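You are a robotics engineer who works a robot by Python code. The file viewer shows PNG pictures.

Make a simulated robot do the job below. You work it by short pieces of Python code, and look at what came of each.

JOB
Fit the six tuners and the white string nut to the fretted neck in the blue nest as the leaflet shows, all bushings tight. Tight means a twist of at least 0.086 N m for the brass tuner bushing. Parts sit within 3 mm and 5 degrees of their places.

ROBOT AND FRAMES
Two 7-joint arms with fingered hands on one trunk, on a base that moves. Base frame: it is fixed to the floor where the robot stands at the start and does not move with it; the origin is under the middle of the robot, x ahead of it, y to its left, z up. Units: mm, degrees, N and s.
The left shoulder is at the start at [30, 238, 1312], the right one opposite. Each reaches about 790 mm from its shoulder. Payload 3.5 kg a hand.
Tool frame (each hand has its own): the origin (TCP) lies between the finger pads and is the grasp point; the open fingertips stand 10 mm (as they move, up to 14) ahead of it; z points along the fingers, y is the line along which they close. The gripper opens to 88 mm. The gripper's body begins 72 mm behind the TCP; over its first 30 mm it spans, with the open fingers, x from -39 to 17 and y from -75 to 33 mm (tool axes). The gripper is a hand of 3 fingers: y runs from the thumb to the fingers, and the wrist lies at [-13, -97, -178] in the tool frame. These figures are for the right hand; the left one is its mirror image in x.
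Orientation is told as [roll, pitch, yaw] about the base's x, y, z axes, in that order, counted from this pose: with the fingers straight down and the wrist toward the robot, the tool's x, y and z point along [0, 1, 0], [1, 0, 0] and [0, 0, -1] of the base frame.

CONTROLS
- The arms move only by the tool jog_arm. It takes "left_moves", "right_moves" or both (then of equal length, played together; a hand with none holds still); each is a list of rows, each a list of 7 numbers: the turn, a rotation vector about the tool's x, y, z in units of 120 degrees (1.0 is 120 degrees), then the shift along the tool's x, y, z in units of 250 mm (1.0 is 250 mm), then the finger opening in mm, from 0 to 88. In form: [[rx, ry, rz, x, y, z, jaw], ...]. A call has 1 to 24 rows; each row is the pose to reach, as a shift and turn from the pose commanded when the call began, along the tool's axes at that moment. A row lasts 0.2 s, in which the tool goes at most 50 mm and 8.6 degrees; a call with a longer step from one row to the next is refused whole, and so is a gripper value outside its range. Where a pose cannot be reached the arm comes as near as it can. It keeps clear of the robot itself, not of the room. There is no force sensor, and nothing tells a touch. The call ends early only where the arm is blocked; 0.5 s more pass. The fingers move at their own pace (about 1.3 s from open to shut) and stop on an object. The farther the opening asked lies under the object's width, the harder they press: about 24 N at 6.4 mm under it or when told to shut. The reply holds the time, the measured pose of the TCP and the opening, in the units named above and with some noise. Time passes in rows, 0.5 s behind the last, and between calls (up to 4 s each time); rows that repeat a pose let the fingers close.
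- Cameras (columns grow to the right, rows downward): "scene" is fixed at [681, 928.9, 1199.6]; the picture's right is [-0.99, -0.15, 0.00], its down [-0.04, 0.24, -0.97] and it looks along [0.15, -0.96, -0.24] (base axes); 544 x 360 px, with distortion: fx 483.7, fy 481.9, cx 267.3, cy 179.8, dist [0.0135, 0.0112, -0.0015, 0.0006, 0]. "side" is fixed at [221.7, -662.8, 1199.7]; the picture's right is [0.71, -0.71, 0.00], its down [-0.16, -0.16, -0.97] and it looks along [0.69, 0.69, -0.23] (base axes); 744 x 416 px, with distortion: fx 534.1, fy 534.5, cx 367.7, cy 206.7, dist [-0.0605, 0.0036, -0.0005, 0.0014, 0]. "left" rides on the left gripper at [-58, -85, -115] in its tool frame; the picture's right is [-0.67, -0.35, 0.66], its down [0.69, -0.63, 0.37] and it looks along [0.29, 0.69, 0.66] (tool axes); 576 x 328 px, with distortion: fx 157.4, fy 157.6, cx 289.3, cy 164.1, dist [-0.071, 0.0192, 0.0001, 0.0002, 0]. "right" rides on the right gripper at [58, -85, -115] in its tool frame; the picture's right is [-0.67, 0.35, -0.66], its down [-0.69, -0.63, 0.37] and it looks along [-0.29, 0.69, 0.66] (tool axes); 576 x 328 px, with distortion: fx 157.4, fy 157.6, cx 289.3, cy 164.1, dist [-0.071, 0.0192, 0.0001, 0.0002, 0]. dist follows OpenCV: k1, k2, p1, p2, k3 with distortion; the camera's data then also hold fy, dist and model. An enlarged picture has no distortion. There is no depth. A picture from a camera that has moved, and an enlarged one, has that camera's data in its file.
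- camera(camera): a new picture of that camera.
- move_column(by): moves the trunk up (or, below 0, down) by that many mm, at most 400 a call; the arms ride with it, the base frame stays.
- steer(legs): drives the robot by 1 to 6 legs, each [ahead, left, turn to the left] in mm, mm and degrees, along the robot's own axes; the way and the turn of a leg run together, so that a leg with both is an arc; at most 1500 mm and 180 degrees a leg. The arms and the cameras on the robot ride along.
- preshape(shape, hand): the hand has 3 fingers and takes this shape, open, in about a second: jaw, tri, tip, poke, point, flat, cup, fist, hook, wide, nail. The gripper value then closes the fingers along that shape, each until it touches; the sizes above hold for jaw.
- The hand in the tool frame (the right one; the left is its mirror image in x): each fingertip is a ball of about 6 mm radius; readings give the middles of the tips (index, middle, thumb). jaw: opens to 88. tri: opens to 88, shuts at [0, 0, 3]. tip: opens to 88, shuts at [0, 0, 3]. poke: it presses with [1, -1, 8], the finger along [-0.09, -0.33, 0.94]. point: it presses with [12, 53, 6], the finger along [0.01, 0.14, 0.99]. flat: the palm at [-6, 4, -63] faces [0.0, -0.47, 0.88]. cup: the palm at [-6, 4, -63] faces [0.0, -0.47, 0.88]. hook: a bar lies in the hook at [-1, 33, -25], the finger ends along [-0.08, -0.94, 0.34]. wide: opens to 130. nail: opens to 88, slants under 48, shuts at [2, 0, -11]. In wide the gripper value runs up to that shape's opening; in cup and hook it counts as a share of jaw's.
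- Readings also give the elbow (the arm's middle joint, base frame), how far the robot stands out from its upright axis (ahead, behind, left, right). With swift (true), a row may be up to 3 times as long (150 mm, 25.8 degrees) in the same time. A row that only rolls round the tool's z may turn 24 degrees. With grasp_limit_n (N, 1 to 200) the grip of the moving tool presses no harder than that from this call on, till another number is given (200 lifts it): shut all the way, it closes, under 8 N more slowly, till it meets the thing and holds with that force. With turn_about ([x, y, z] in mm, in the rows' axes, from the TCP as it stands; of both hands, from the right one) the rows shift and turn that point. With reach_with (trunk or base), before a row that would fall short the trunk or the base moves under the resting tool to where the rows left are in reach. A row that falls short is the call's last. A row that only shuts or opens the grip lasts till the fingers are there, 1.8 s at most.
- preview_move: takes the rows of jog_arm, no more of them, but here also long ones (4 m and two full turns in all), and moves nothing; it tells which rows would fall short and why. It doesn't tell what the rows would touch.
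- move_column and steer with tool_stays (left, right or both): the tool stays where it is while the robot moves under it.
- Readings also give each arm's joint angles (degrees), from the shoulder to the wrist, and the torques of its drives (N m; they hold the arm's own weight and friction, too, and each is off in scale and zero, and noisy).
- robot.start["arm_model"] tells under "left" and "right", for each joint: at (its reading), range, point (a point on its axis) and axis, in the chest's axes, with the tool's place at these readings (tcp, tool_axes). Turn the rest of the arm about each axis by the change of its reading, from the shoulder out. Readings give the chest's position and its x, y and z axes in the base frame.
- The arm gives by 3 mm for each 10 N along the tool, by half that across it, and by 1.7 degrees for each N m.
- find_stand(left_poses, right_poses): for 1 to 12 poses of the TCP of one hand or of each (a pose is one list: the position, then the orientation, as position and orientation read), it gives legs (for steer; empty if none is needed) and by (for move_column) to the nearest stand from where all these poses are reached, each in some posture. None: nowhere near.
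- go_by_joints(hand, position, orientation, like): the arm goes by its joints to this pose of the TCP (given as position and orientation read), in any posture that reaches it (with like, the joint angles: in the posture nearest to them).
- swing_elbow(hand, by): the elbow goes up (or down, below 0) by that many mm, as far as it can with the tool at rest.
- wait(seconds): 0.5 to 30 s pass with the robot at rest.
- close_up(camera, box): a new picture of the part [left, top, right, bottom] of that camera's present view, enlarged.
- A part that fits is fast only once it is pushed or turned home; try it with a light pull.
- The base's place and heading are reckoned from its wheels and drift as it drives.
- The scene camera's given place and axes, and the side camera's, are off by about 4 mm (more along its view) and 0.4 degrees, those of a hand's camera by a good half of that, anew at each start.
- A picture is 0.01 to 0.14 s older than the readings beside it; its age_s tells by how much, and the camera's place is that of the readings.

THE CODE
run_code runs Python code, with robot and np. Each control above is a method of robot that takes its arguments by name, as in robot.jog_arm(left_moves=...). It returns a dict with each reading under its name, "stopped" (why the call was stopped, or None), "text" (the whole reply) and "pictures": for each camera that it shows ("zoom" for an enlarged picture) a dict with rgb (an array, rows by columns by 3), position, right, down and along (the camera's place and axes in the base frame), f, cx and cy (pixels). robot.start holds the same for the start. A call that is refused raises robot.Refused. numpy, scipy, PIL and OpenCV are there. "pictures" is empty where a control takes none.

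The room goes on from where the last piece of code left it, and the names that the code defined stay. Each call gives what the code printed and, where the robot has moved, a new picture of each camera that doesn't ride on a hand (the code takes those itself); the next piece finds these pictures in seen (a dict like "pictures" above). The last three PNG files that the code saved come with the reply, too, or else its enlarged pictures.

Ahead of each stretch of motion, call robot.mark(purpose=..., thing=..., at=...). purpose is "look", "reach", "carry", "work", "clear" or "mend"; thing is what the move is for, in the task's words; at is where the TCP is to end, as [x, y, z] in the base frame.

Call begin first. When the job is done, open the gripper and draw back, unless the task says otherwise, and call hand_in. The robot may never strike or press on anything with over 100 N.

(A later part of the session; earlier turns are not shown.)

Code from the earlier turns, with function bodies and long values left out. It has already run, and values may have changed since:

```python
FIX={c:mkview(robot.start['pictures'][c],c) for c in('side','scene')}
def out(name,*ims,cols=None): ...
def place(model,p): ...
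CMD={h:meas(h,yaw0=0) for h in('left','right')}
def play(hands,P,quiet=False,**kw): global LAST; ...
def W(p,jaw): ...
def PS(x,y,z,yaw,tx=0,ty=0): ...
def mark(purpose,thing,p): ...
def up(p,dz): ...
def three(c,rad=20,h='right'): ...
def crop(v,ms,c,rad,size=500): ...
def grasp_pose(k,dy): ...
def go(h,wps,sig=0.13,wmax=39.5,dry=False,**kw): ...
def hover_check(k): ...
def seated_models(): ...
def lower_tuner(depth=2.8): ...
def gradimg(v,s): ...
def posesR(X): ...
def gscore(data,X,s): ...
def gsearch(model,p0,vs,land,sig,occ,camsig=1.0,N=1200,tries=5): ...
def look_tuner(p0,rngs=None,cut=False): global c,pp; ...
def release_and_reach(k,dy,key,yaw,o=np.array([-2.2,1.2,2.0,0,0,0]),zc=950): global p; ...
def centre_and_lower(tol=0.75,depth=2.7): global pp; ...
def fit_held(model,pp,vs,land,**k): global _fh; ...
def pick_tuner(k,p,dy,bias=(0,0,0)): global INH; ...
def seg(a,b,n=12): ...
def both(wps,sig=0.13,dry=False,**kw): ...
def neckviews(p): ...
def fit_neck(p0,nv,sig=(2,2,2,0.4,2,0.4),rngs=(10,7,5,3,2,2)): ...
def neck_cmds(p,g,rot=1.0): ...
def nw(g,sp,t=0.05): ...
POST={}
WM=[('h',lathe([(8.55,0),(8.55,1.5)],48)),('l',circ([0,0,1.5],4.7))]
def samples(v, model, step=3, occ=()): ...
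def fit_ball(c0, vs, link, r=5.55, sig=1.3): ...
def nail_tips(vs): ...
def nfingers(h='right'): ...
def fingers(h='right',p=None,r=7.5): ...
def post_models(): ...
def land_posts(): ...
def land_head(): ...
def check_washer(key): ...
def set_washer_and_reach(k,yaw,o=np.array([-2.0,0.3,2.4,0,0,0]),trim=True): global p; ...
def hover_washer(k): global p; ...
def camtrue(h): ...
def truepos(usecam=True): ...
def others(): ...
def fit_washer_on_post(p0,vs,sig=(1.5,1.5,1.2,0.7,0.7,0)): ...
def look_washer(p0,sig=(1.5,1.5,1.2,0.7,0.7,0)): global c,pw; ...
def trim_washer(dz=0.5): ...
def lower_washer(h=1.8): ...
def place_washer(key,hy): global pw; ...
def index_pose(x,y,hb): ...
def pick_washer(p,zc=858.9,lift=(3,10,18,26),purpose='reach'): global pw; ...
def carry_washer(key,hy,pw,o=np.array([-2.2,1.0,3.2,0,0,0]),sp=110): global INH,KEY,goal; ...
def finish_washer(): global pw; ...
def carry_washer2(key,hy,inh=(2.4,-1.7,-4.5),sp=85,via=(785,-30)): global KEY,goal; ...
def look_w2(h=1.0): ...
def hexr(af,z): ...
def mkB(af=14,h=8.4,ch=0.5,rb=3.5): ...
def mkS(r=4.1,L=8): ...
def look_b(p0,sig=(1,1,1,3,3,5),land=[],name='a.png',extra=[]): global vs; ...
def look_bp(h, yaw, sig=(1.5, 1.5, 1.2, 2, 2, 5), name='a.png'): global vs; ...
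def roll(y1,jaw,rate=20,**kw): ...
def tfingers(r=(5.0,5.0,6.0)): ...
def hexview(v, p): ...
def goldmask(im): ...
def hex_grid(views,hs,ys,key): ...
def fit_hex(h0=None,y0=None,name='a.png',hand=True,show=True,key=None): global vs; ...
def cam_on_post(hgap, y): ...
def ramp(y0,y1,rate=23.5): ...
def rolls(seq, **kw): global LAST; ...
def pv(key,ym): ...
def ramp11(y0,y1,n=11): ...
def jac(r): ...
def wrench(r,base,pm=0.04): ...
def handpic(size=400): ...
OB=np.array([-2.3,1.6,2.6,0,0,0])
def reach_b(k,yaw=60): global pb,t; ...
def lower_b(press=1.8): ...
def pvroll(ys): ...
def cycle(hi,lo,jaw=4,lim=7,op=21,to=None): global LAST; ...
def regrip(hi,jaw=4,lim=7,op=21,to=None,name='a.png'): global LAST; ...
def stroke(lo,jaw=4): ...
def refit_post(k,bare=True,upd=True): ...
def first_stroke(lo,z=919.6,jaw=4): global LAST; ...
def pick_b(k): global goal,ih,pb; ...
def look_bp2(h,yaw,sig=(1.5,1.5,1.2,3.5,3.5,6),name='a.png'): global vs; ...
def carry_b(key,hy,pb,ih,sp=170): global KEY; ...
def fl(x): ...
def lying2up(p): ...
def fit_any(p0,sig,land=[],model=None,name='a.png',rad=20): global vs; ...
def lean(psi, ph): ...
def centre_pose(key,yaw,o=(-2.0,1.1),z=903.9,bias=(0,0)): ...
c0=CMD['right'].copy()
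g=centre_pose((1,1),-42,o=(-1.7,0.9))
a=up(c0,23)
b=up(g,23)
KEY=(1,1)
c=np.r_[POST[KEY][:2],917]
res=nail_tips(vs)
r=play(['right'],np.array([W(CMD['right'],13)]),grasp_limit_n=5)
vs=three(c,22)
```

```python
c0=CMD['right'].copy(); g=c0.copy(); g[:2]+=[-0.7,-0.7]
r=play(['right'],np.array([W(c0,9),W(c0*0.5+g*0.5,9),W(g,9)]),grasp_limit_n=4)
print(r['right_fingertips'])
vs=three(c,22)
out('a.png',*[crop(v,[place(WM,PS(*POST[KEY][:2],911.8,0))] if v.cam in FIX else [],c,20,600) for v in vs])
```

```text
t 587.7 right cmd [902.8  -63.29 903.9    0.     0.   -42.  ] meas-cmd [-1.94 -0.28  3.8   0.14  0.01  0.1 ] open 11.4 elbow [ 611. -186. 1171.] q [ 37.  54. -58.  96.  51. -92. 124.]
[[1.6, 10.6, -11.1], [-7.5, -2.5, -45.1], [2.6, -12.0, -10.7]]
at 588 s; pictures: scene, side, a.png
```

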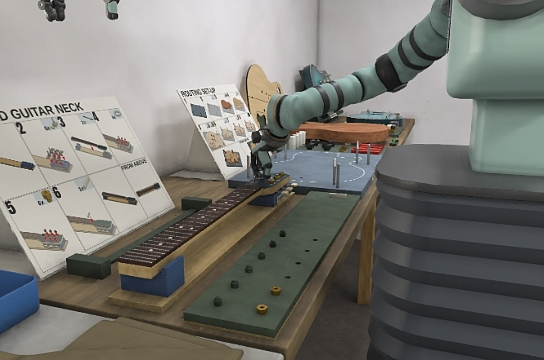

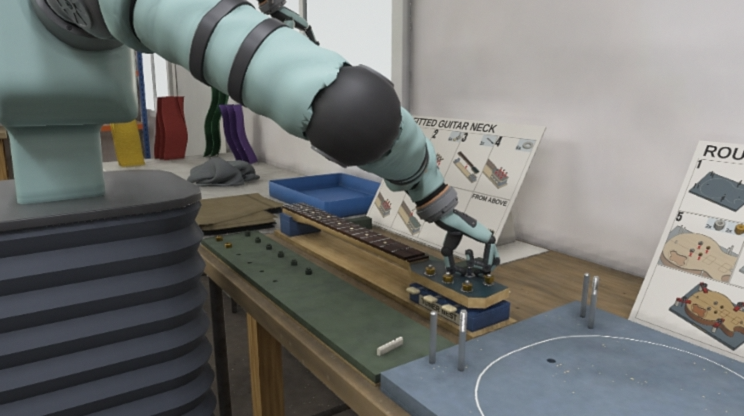

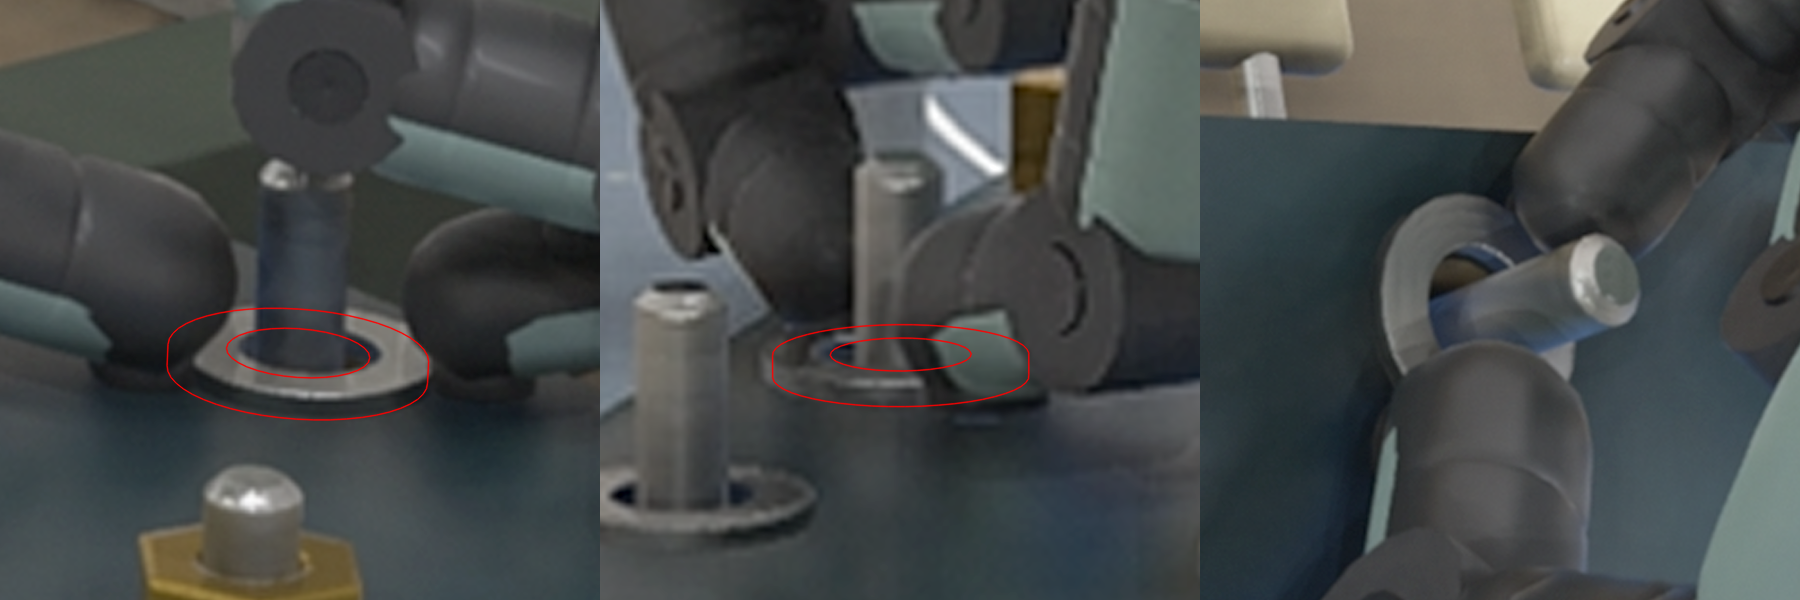

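```python
c0=CMD['right'].copy(); g=c0.copy(); g[:2]+=[-0.85,0.3]
r=play(['right'],np.array([W(c0*0.5+g*0.5,9),W(g,9)]),grasp_limit_n=4)
print(r['right_fingertips'])
vs=three(c,22)
out('a.png',*[crop(v,[place(WM,PS(*POST[KEY][:2],911.8,0))] if v.cam in FIX else [],c,20,600) for v in vs])
```

```text
t 588.3 right cmd [901.95 -62.99 903.9    0.     0.   -42.  ] meas-cmd [-1.09 -0.58  3.7   0.14  0.01  0.1 ] open 11.4 elbow [ 611. -186. 1171.] q [ 37.  54. -58.  96.  51. -92. 124.]
[[1.6, 10.6, -11.1], [-8.4, -1.6, -46.3], [2.3, -11.1, -11.8]]
at 588 s; pictures: scene, side, a.png
```

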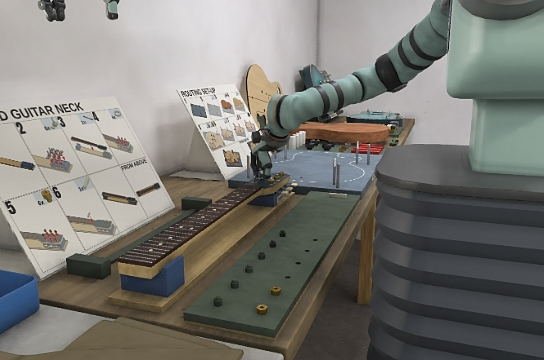

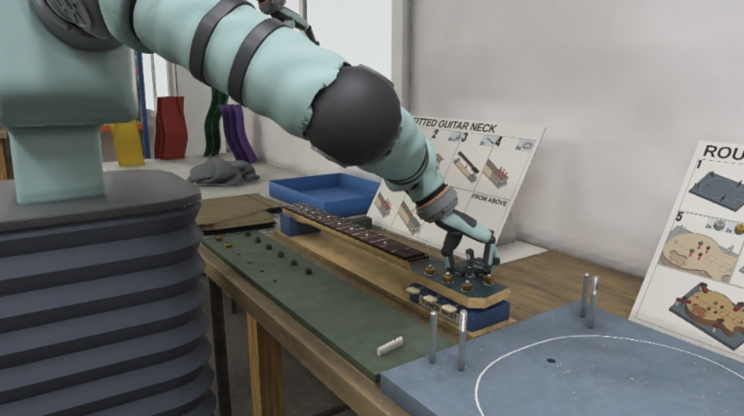

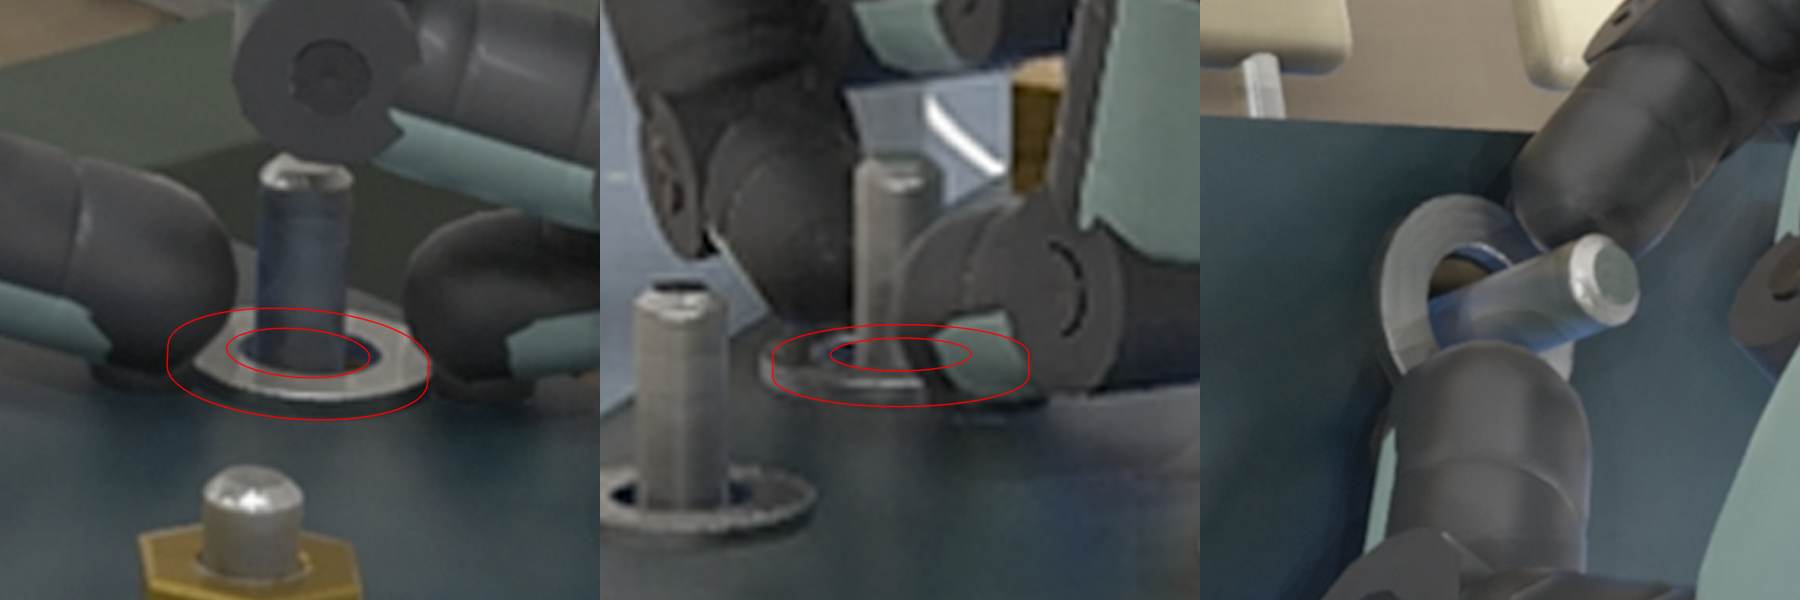

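```python
c0=CMD['right'].copy(); g=c0.copy(); g[:2]+=[-0.85,0.3]
r=play(['right'],np.array([W(c0*0.5+g*0.5,9),W(g,9)]),grasp_limit_n=4)
print(r['right_fingertips'])
vs=three(c,22)
out('a.png',*[crop(v,[place(WM,PS(*POST[KEY][:2],911.8,0))] if v.cam in FIX else [],c,20,600) for v in vs])
```

```text
t 588.9 right cmd [901.1  -62.69 903.9    0.     0.   -42.  ] meas-cmd [-1.8   0.86  2.5   0.14  0.01  0.1 ] open 11.5 elbow [ 611. -184. 1172.] q [ 38.  55. -59.  96.  51. -92. 125.]
[[1.6, 10.6, -11.1], [-8.4, -1.6, -46.3], [2.3, -11.1, -11.8]]
at 589 s; pictures: scene, side, a.png
```

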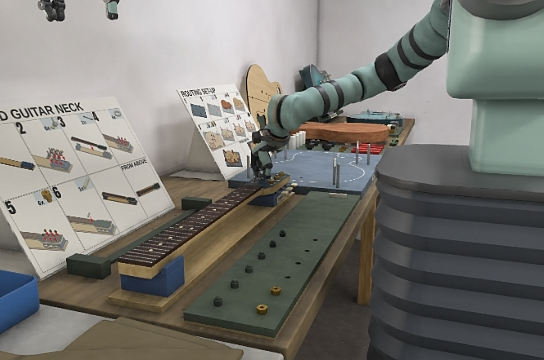

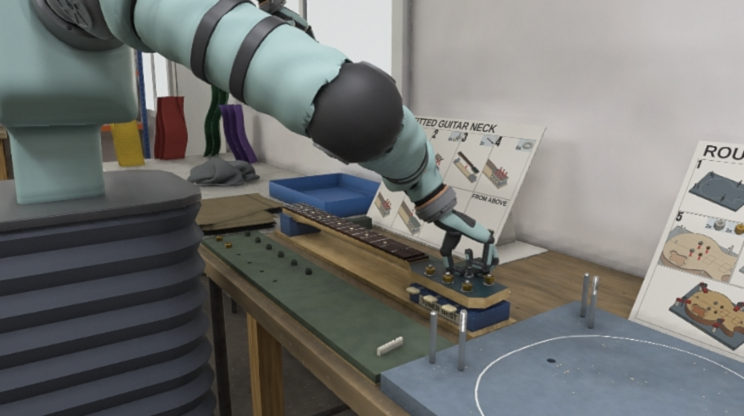

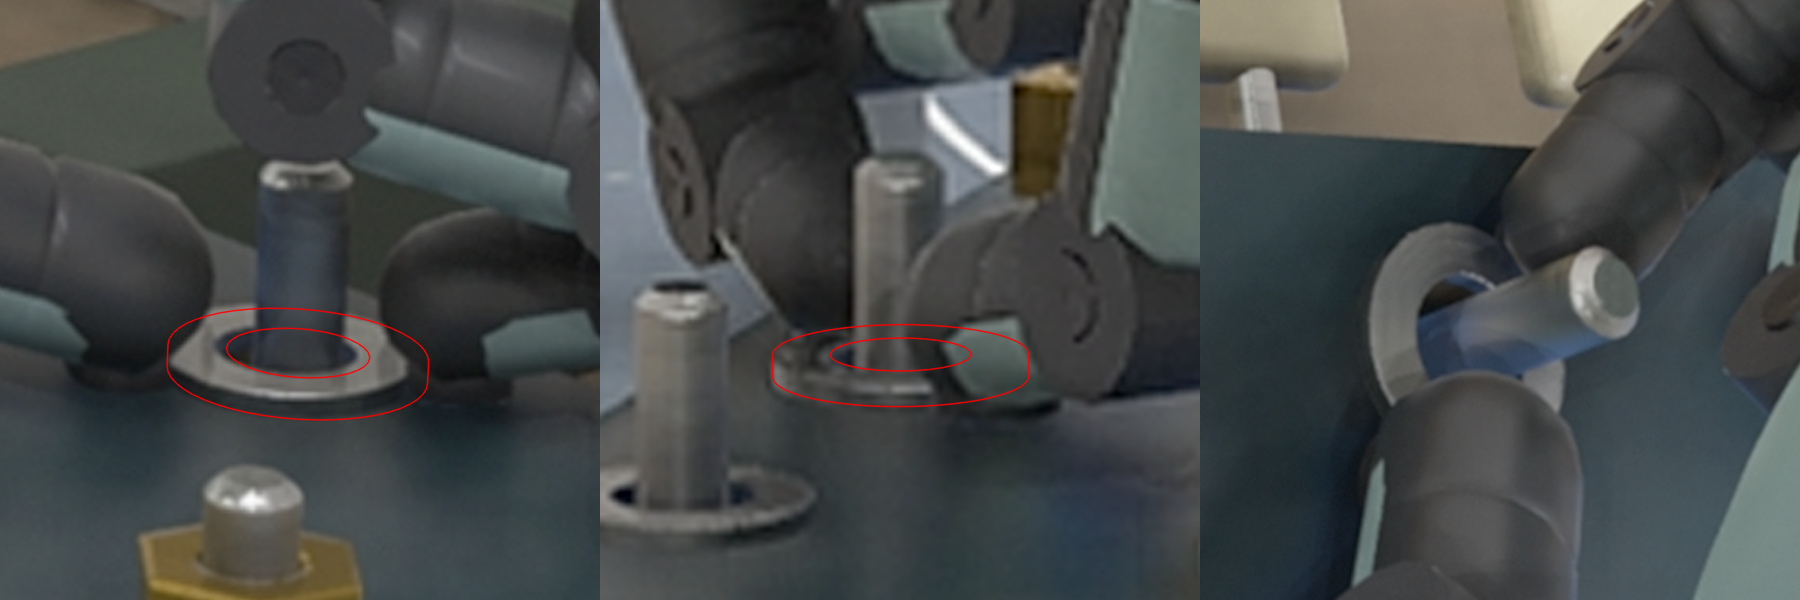

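```python
c0=CMD['right'].copy(); g=c0.copy(); g[:2]=[901.7,-63.0]; g[2]=904.1
r=play(['right'],np.array([W(up(c0*0.5+g*0.5,1.8),9),W(up(g,2.2),9),W(up(g,1),9),W(g,9)]),grasp_limit_n=4)
print(r['right_fingertips'])
vs=three(c,22)
out('a.png',*[crop(v,[place(WM,PS(*POST[KEY][:2],911.8,0))] if v.cam in FIX else [],c,20,600) for v in vs])
```

```text
t 589.9 right cmd [901.7 -63.  904.1   0.    0.  -42. ] meas-cmd [-1.87  0.56  3.1   0.14  0.01  0.1 ] open 11.4 elbow [ 610. -187. 1176.] q [ 38.  55. -59.  96.  51. -92. 125.]
[[1.6, 10.6, -11.1], [-8.4, -1.6, -46.3], [2.3, -11.1, -11.8]]
at 590 s; pictures: scene, side, a.png
```

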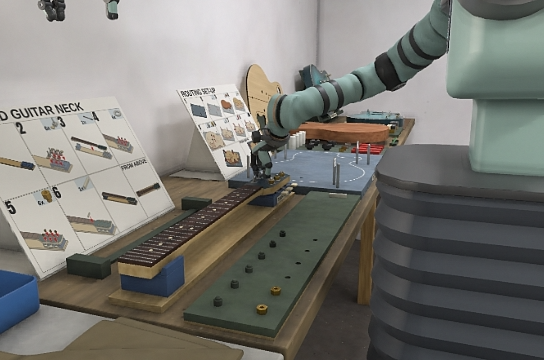

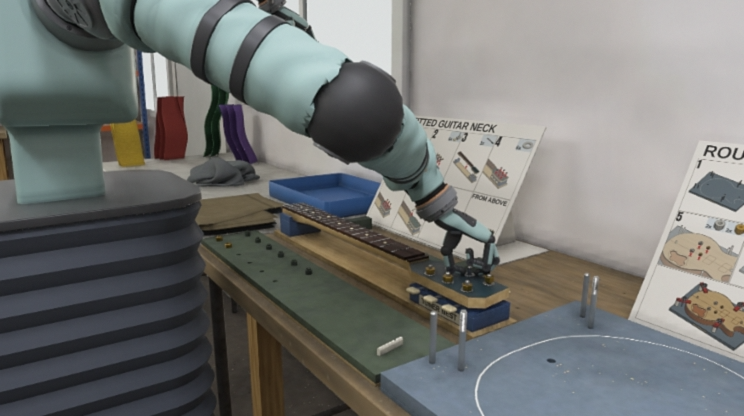

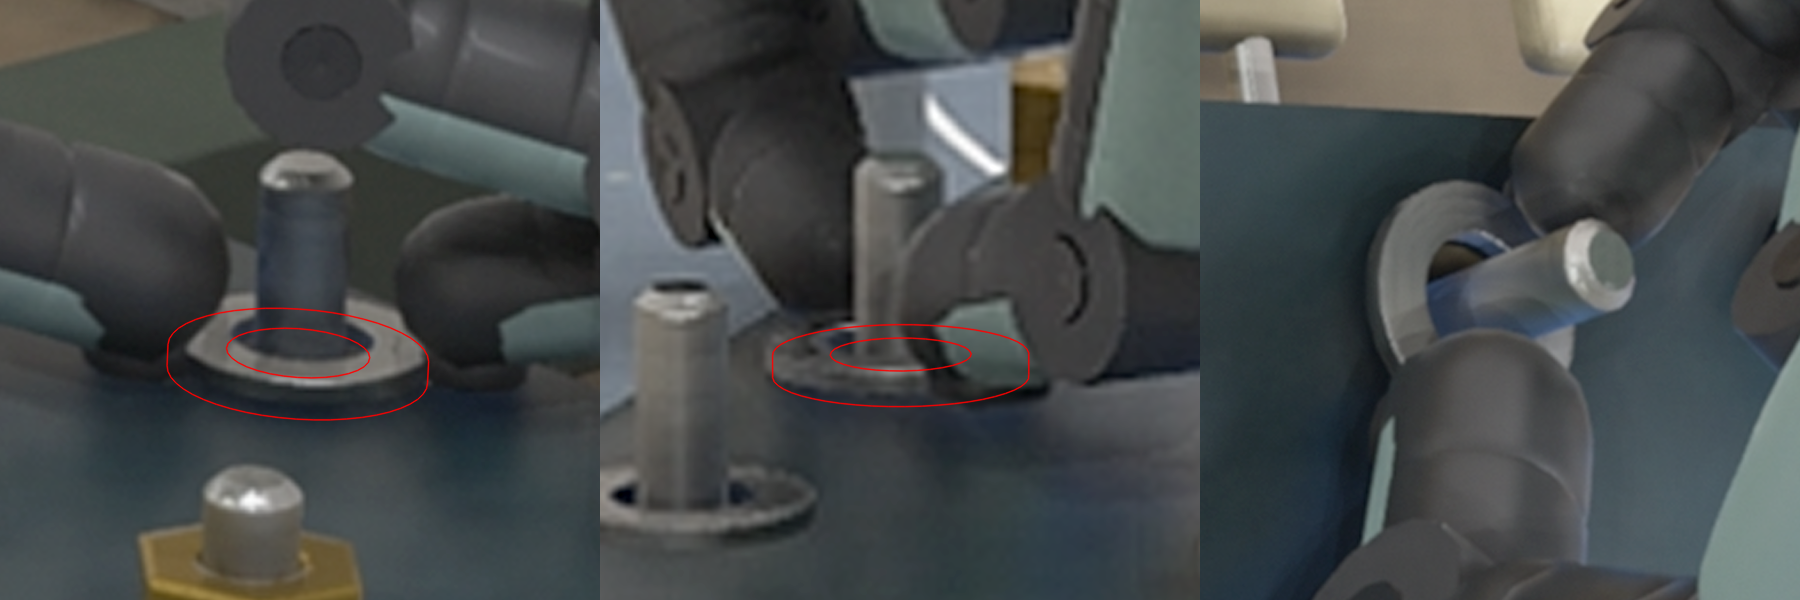

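```python
c0=CMD['right'].copy()
g=centre_pose((1,0),-52,o=(-1.8,-0.4)); print(g)
mark('mend','washer',g+OB)
r=play(['right'],np.array([W(c0,20)]),quiet=True)
a=up(c0,23); b=up(g,23)
r=go('right',[(up(c0,12),20,40),(a,20,50),(b,20,70),(up(g,12),20,45),(up(g,3),20,30),(g,20,12)],sig=0.1)
print(r['right_fingertips'])
ims=check_washer((1,1))
KEY=(1,0); c=np.r_[POST[KEY][:2],917]; vs=three(c,22)
out('a.png',*[crop(v,[place(WM,PS(*POST[KEY][:2],911.8,0))] if v.cam in FIX else [],c,20,600) for v in vs])
res=nail_tips(vs); print('mid',(res[0]+res[1])/2-POST[KEY][:3])
```

```text
[903.15 -21.14 903.9    0.     0.   -52.  ]
t 593.7 right cmd [903.15 -21.14 903.9    0.     0.   -52.  ] meas-cmd [-1.33  0.85  2.7   0.06 -0.08 -0.3 ] open 20.4 elbow [ 630. -153. 1148.] q [  40.   46.  -58.   93.   57. -109.  140.]
[[3.0, 15.9, -10.7], [-7.3, -3.0, -38.8], [2.0, -17.2, -12.0]]
washer on (1, 1) [0.   0.47 0.04] inl 0.77
tip 0 [913.51 -29.69 917.92] [-0.4   1.35  0.61] 0.57
tip 2 [893.63  -5.55 919.08] [ 0.75 -0.08  0.47] 0.56
mid [ 1.68  0.71 -8.21]
at 594 s; pictures: scene, side, a.png
```

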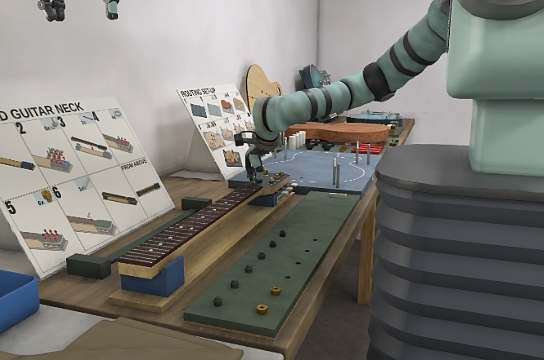

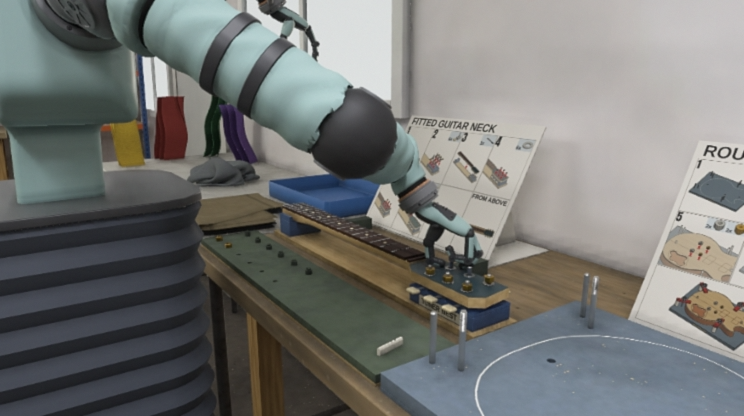

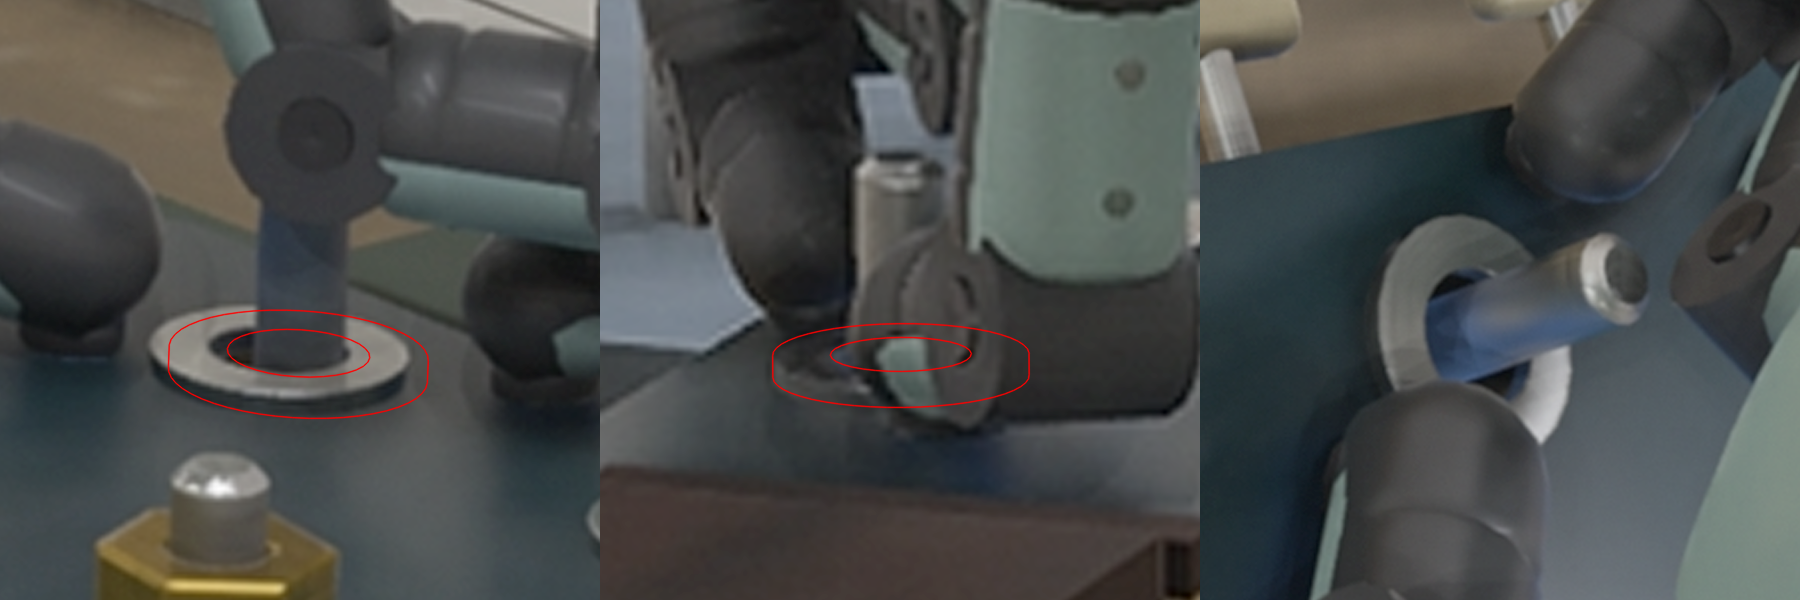

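```python
r=play(['right'],np.array([W(CMD['right'],13)]),grasp_limit_n=4)
print(r['right_fingertips'])
vs=three(c,22)
out('a.png',*[crop(v,[place(WM,PS(*POST[KEY][:2],911.8,0))] if v.cam in FIX else [],c,20,600) for v in vs])
```

```text
t 595.2 right cmd [903.15 -21.14 903.9    0.     0.   -52.  ] meas-cmd [-1.33  0.85  2.9   0.06 -0.08 -0.3 ] open 13.1 elbow [ 633. -152. 1147.] q [  40.   46.  -58.   93.   57. -109.  140.]
[[2.0, 11.9, -11.6], [-6.4, -3.4, -41.1], [2.4, -13.1, -13.2]]
at 595 s; pictures: scene, side, a.png
```

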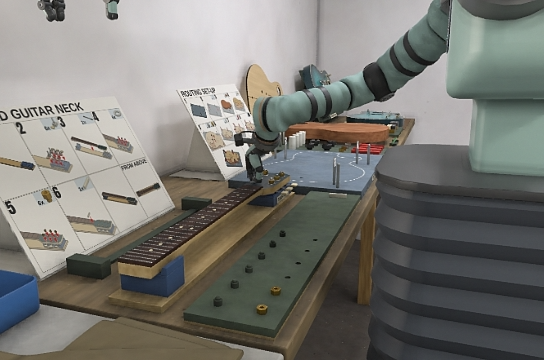

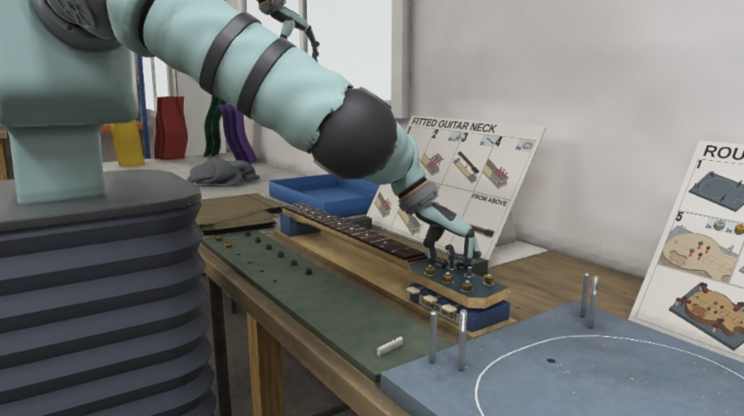

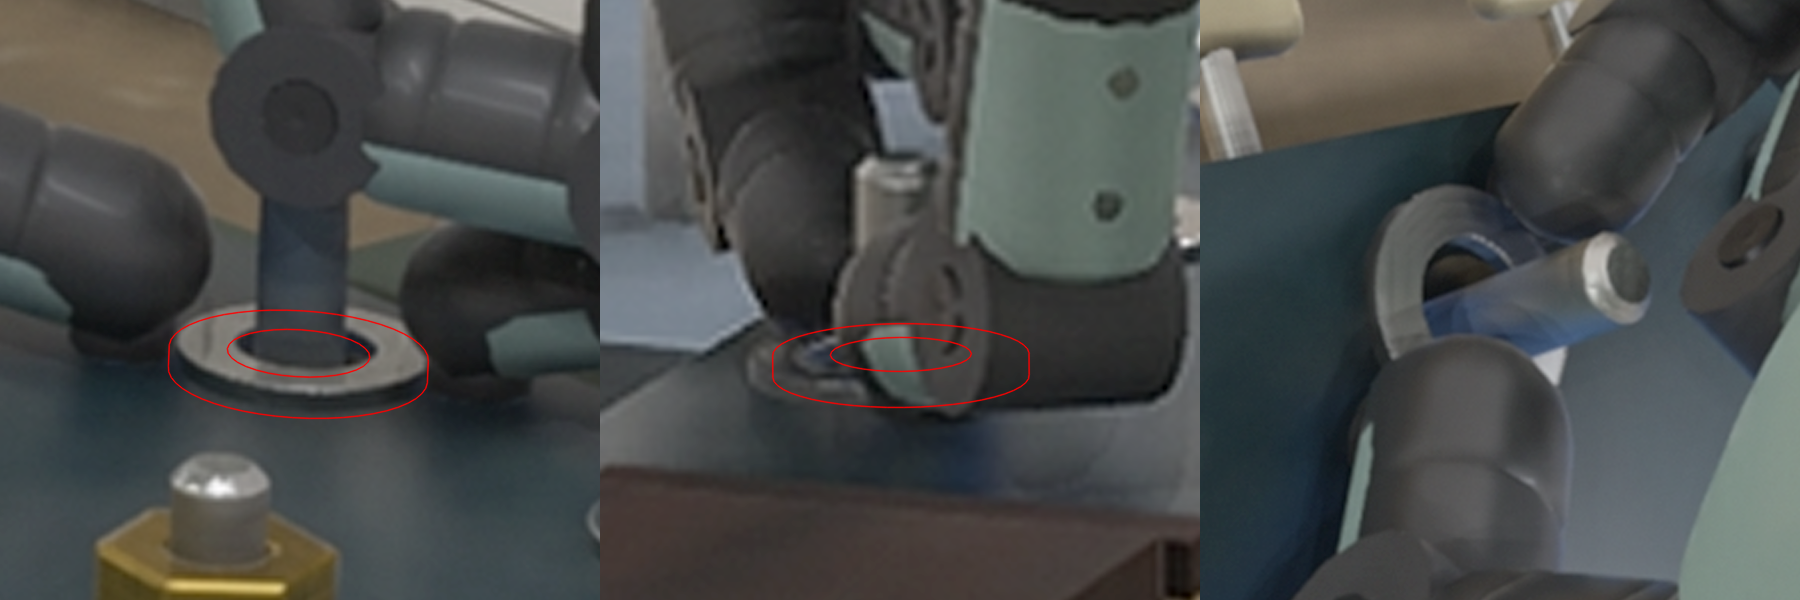

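```python
c0=CMD['right'].copy(); g=c0.copy(); g[:2]+=[-1.2,-0.9]; g[2]=903.8
r=play(['right'],np.array([W(c0,9),W(up(c0*0.5+g*0.5,1.8),9),W(up(g,2.4),9),W(up(g,1),9),W(g,9)]),grasp_limit_n=4)
print(r['right_fingertips'])
vs=three(c,22)
out('a.png',*[crop(v,[place(WM,PS(*POST[KEY][:2],911.8,0))] if v.cam in FIX else [],c,20,600) for v in vs])
```

```text
t 596.7 right cmd [901.95 -22.04 903.8    0.     0.   -52.  ] meas-cmd [-2.09  1.37  3.1   0.12 -0.16 -0.3 ] open 10.3 elbow [ 630. -153. 1151.] q [  40.   46.  -57.   93.   57. -109.  141.]
[[1.9, 9.9, -11.0], [-6.8, -2.6, -46.7], [3.3, -11.2, -12.7]]
at 597 s; pictures: scene, side, a.png
```

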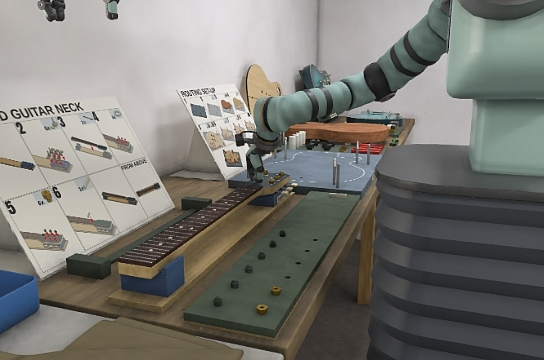

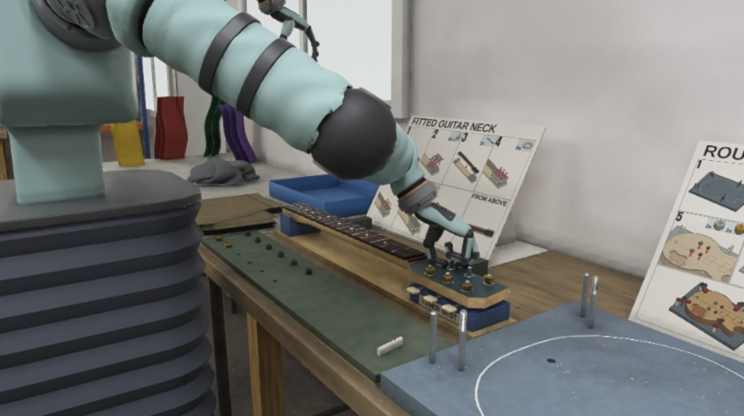

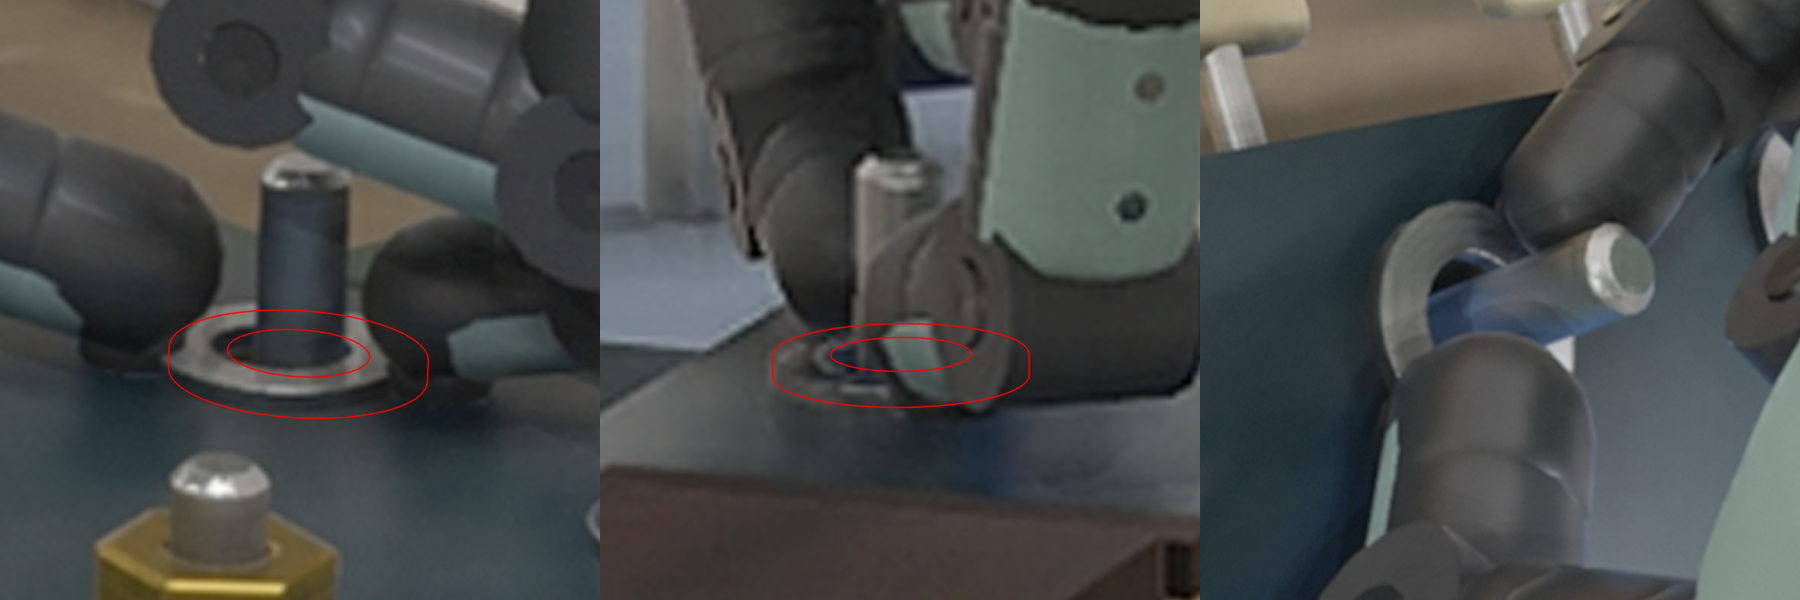

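```python
c0=CMD['right'].copy(); g=c0.copy(); g[:2]+=[0.25,-1.35]; g[2]=903.7
r=play(['right'],np.array([W(up(c0*0.4+g*0.6,1.8),9),W(up(g,2.4),9),W(up(g,1),9),W(g,9)]),grasp_limit_n=4)
print(r['right_fingertips'])
vs=three(c,22)
out('a.png',*[crop(v,[place(WM,PS(*POST[KEY][:2],911.8,0))] if v.cam in FIX else [],c,20,600) for v in vs])
```

```text
t 597.9 right cmd [902.2  -23.39 903.7    0.     0.   -52.  ] meas-cmd [-1.94 -0.36  3.6   0.06 -0.08 -0.3 ] open 10.1 elbow [ 628. -150. 1149.] q [  40.   46.  -57.   93.   57. -109.  140.]
[[1.7, 11.2, -9.4], [-6.6, -3.9, -40.1], [3.3, -11.2, -12.7]]
at 598 s; pictures: scene, side, a.png
```

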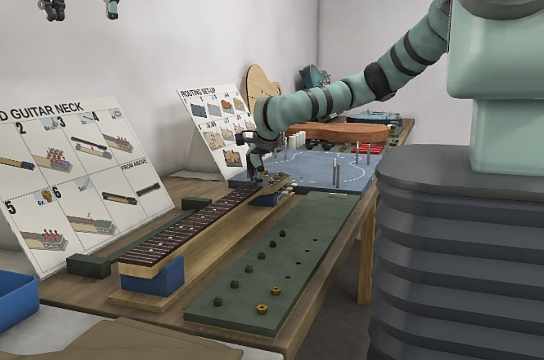

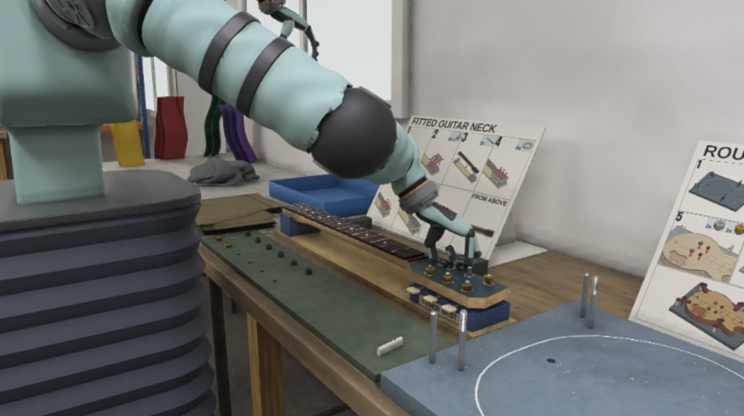

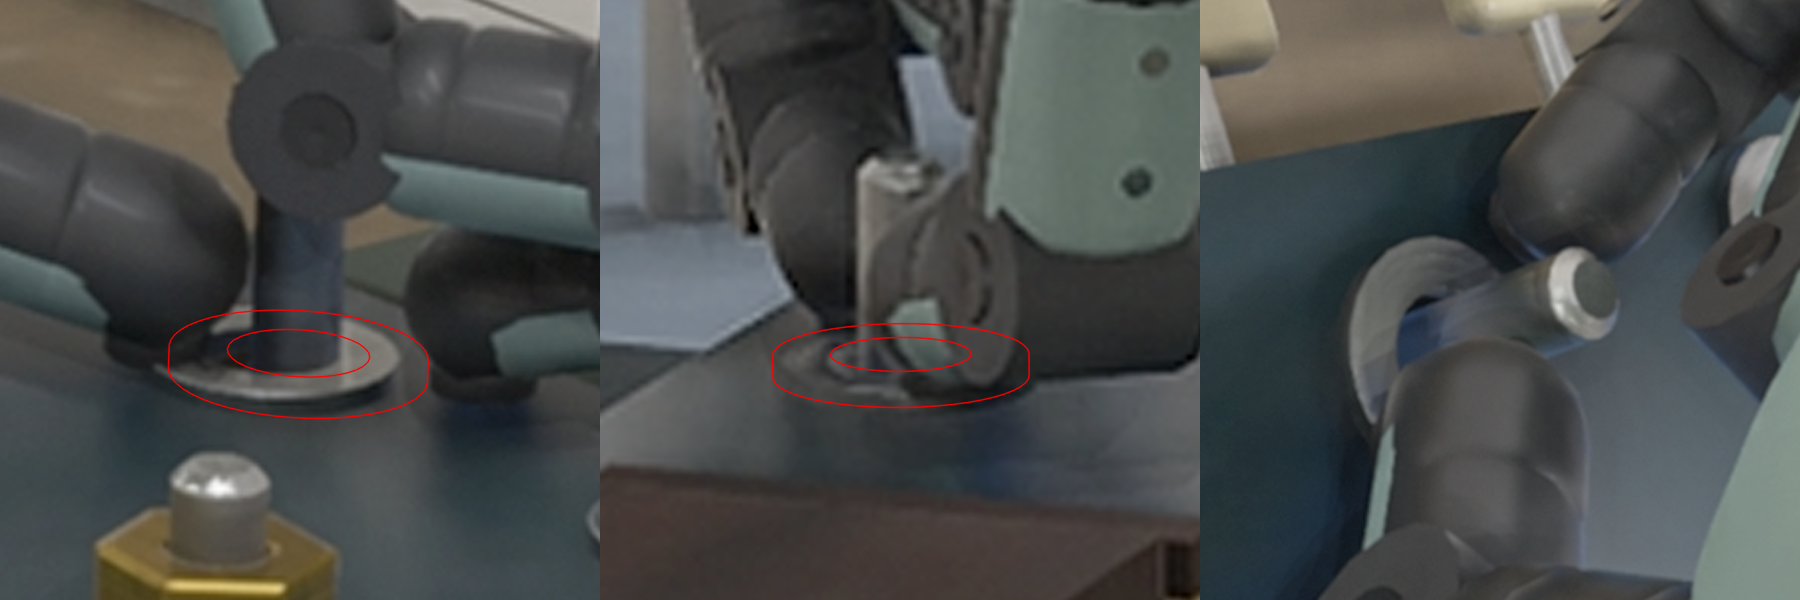

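```python
c0=CMD['right'].copy(); g=c0.copy(); g[:2]+=[-0.7,0.9]; g[2]=903.5
r=play(['right'],np.array([W(up(c0,2.5),9),W(up(g,3.5),23),W(up(g,3.5),23),W(up(g,1.5),23),W(g,23)]),grasp_limit_n=4)
print(r['right_fingertips'])
vs=three(c,22)
out('a.png',*[crop(v,[place(WM,PS(*POST[KEY][:2],911.8,0))] if v.cam in FIX else [],c,20,600) for v in vs])
res=nail_tips(vs); print('mid',(res[0]+res[1])/2-POST[KEY][:3])
```

```text
t 599.2 right cmd [901.5  -22.49 903.5    0.     0.   -52.  ] meas-cmd [-2.33  0.67  4.3   0.06 -0.08 -0.3 ] open 23.7 elbow [ 629. -154. 1153.] q [  40.   46.  -58.   94.   57. -108.  141.]
[[1.5, 18.7, -10.6], [-7.1, -3.2, -38.3], [2.4, -19.4, -11.8]]
tip 0 [911.12 -33.42 917.85] [-0.66  2.29 -0.55] 0.56
tip 2 [889.74  -5.77 919.07] [ 0.55 -0.75 -0.54] 0.58
mid [-1.46 -1.27 -8.25]
at 599 s; pictures: scene, side, a.png
```

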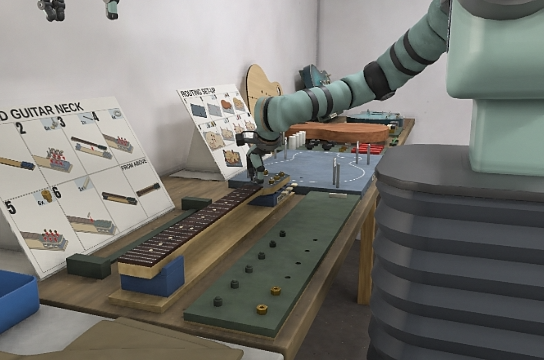

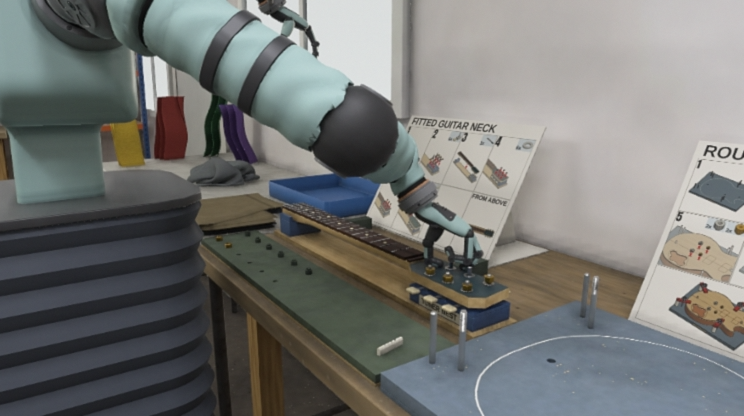

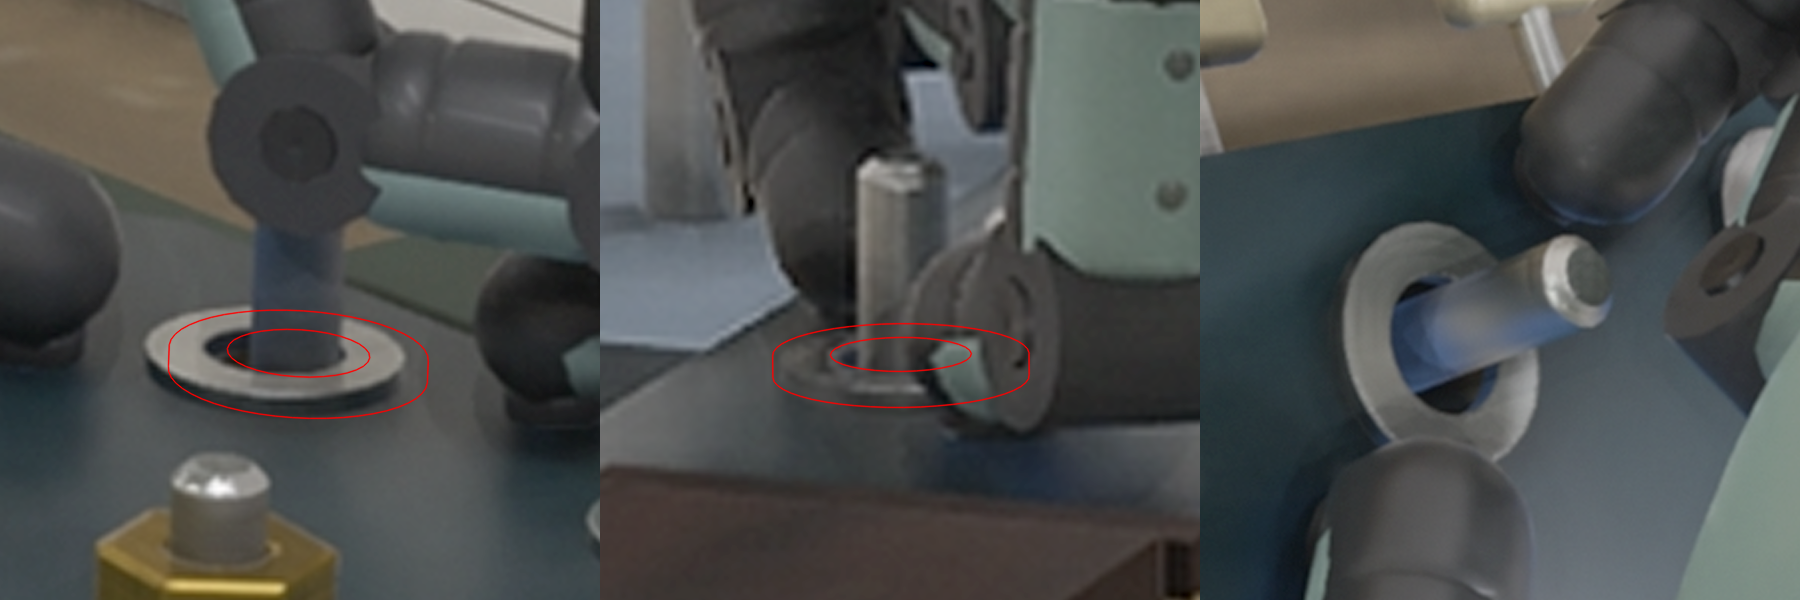

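```python
c0=CMD['right'].copy(); g=c0.copy(); g[:2]+=[0.85,-1.2]; g[2]=903.8
r=play(['right'],np.array([W(c0*0.5+g*0.5,20),W(g,19.5),W(g,19.5)]),grasp_limit_n=4)
print(r['right_fingertips'])
vs=three(c,22)
out('a.png',*[crop(v,[place(WM,PS(*POST[KEY][:2],911.8,0))] if v.cam in FIX else [],c,20,600) for v in vs])
```

```text
t 600.3 right cmd [902.35 -23.69 903.8    0.     0.   -52.  ] meas-cmd [ 0.23  1.61  3.2   0.06 -0.08 -0.3 ] open 18.8 elbow [ 631. -153. 1153.] q [  40.   46.  -58.   93.   57. -108.  141.]
[[2.1, 14.6, -9.3], [-6.4, -2.7, -40.0], [1.9, -16.2, -11.7]]
at 600 s; pictures: scene, side, a.png
```

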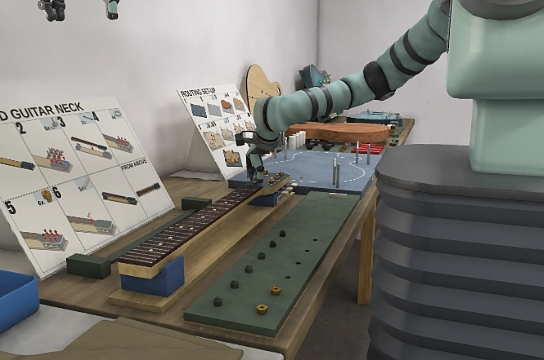

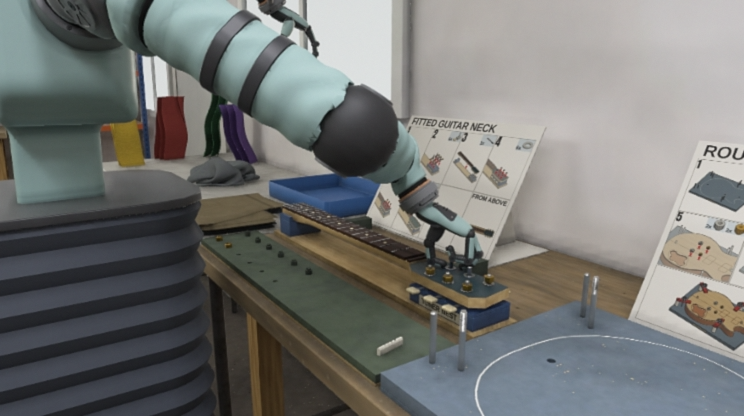

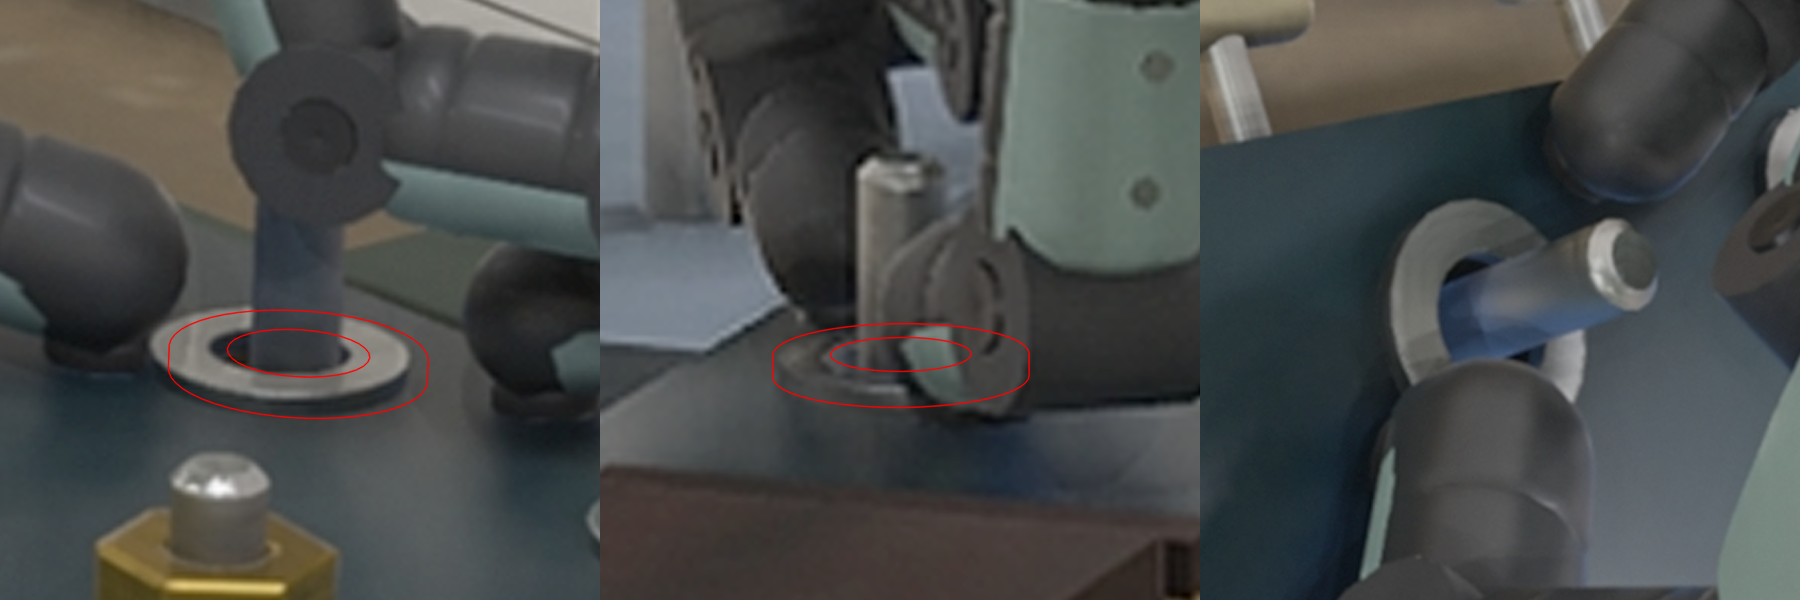

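```python
r=play(['right'],np.array([W(CMD['right'],17.3)]),grasp_limit_n=4)
print(r['right_fingertips'])
vs=three(c,22)
out('a.png',*[crop(v,[place(WM,PS(*POST[KEY][:2],911.8,0))] if v.cam in FIX else [],c,20,600) for v in vs])
```

```text
t 600.7 right cmd [902.35 -23.69 903.8    0.     0.   -52.  ] meas-cmd [ 0.33  1.63  3.3   0.12 -0.16 -0.3 ] open 18.4 elbow [ 631. -153. 1153.] q [  40.   46.  -58.   93.   57. -108.  141.]
[[2.1, 14.6, -9.3], [-6.4, -2.7, -40.0], [1.9, -16.2, -11.7]]
at 601 s; pictures: scene, side, a.png
```

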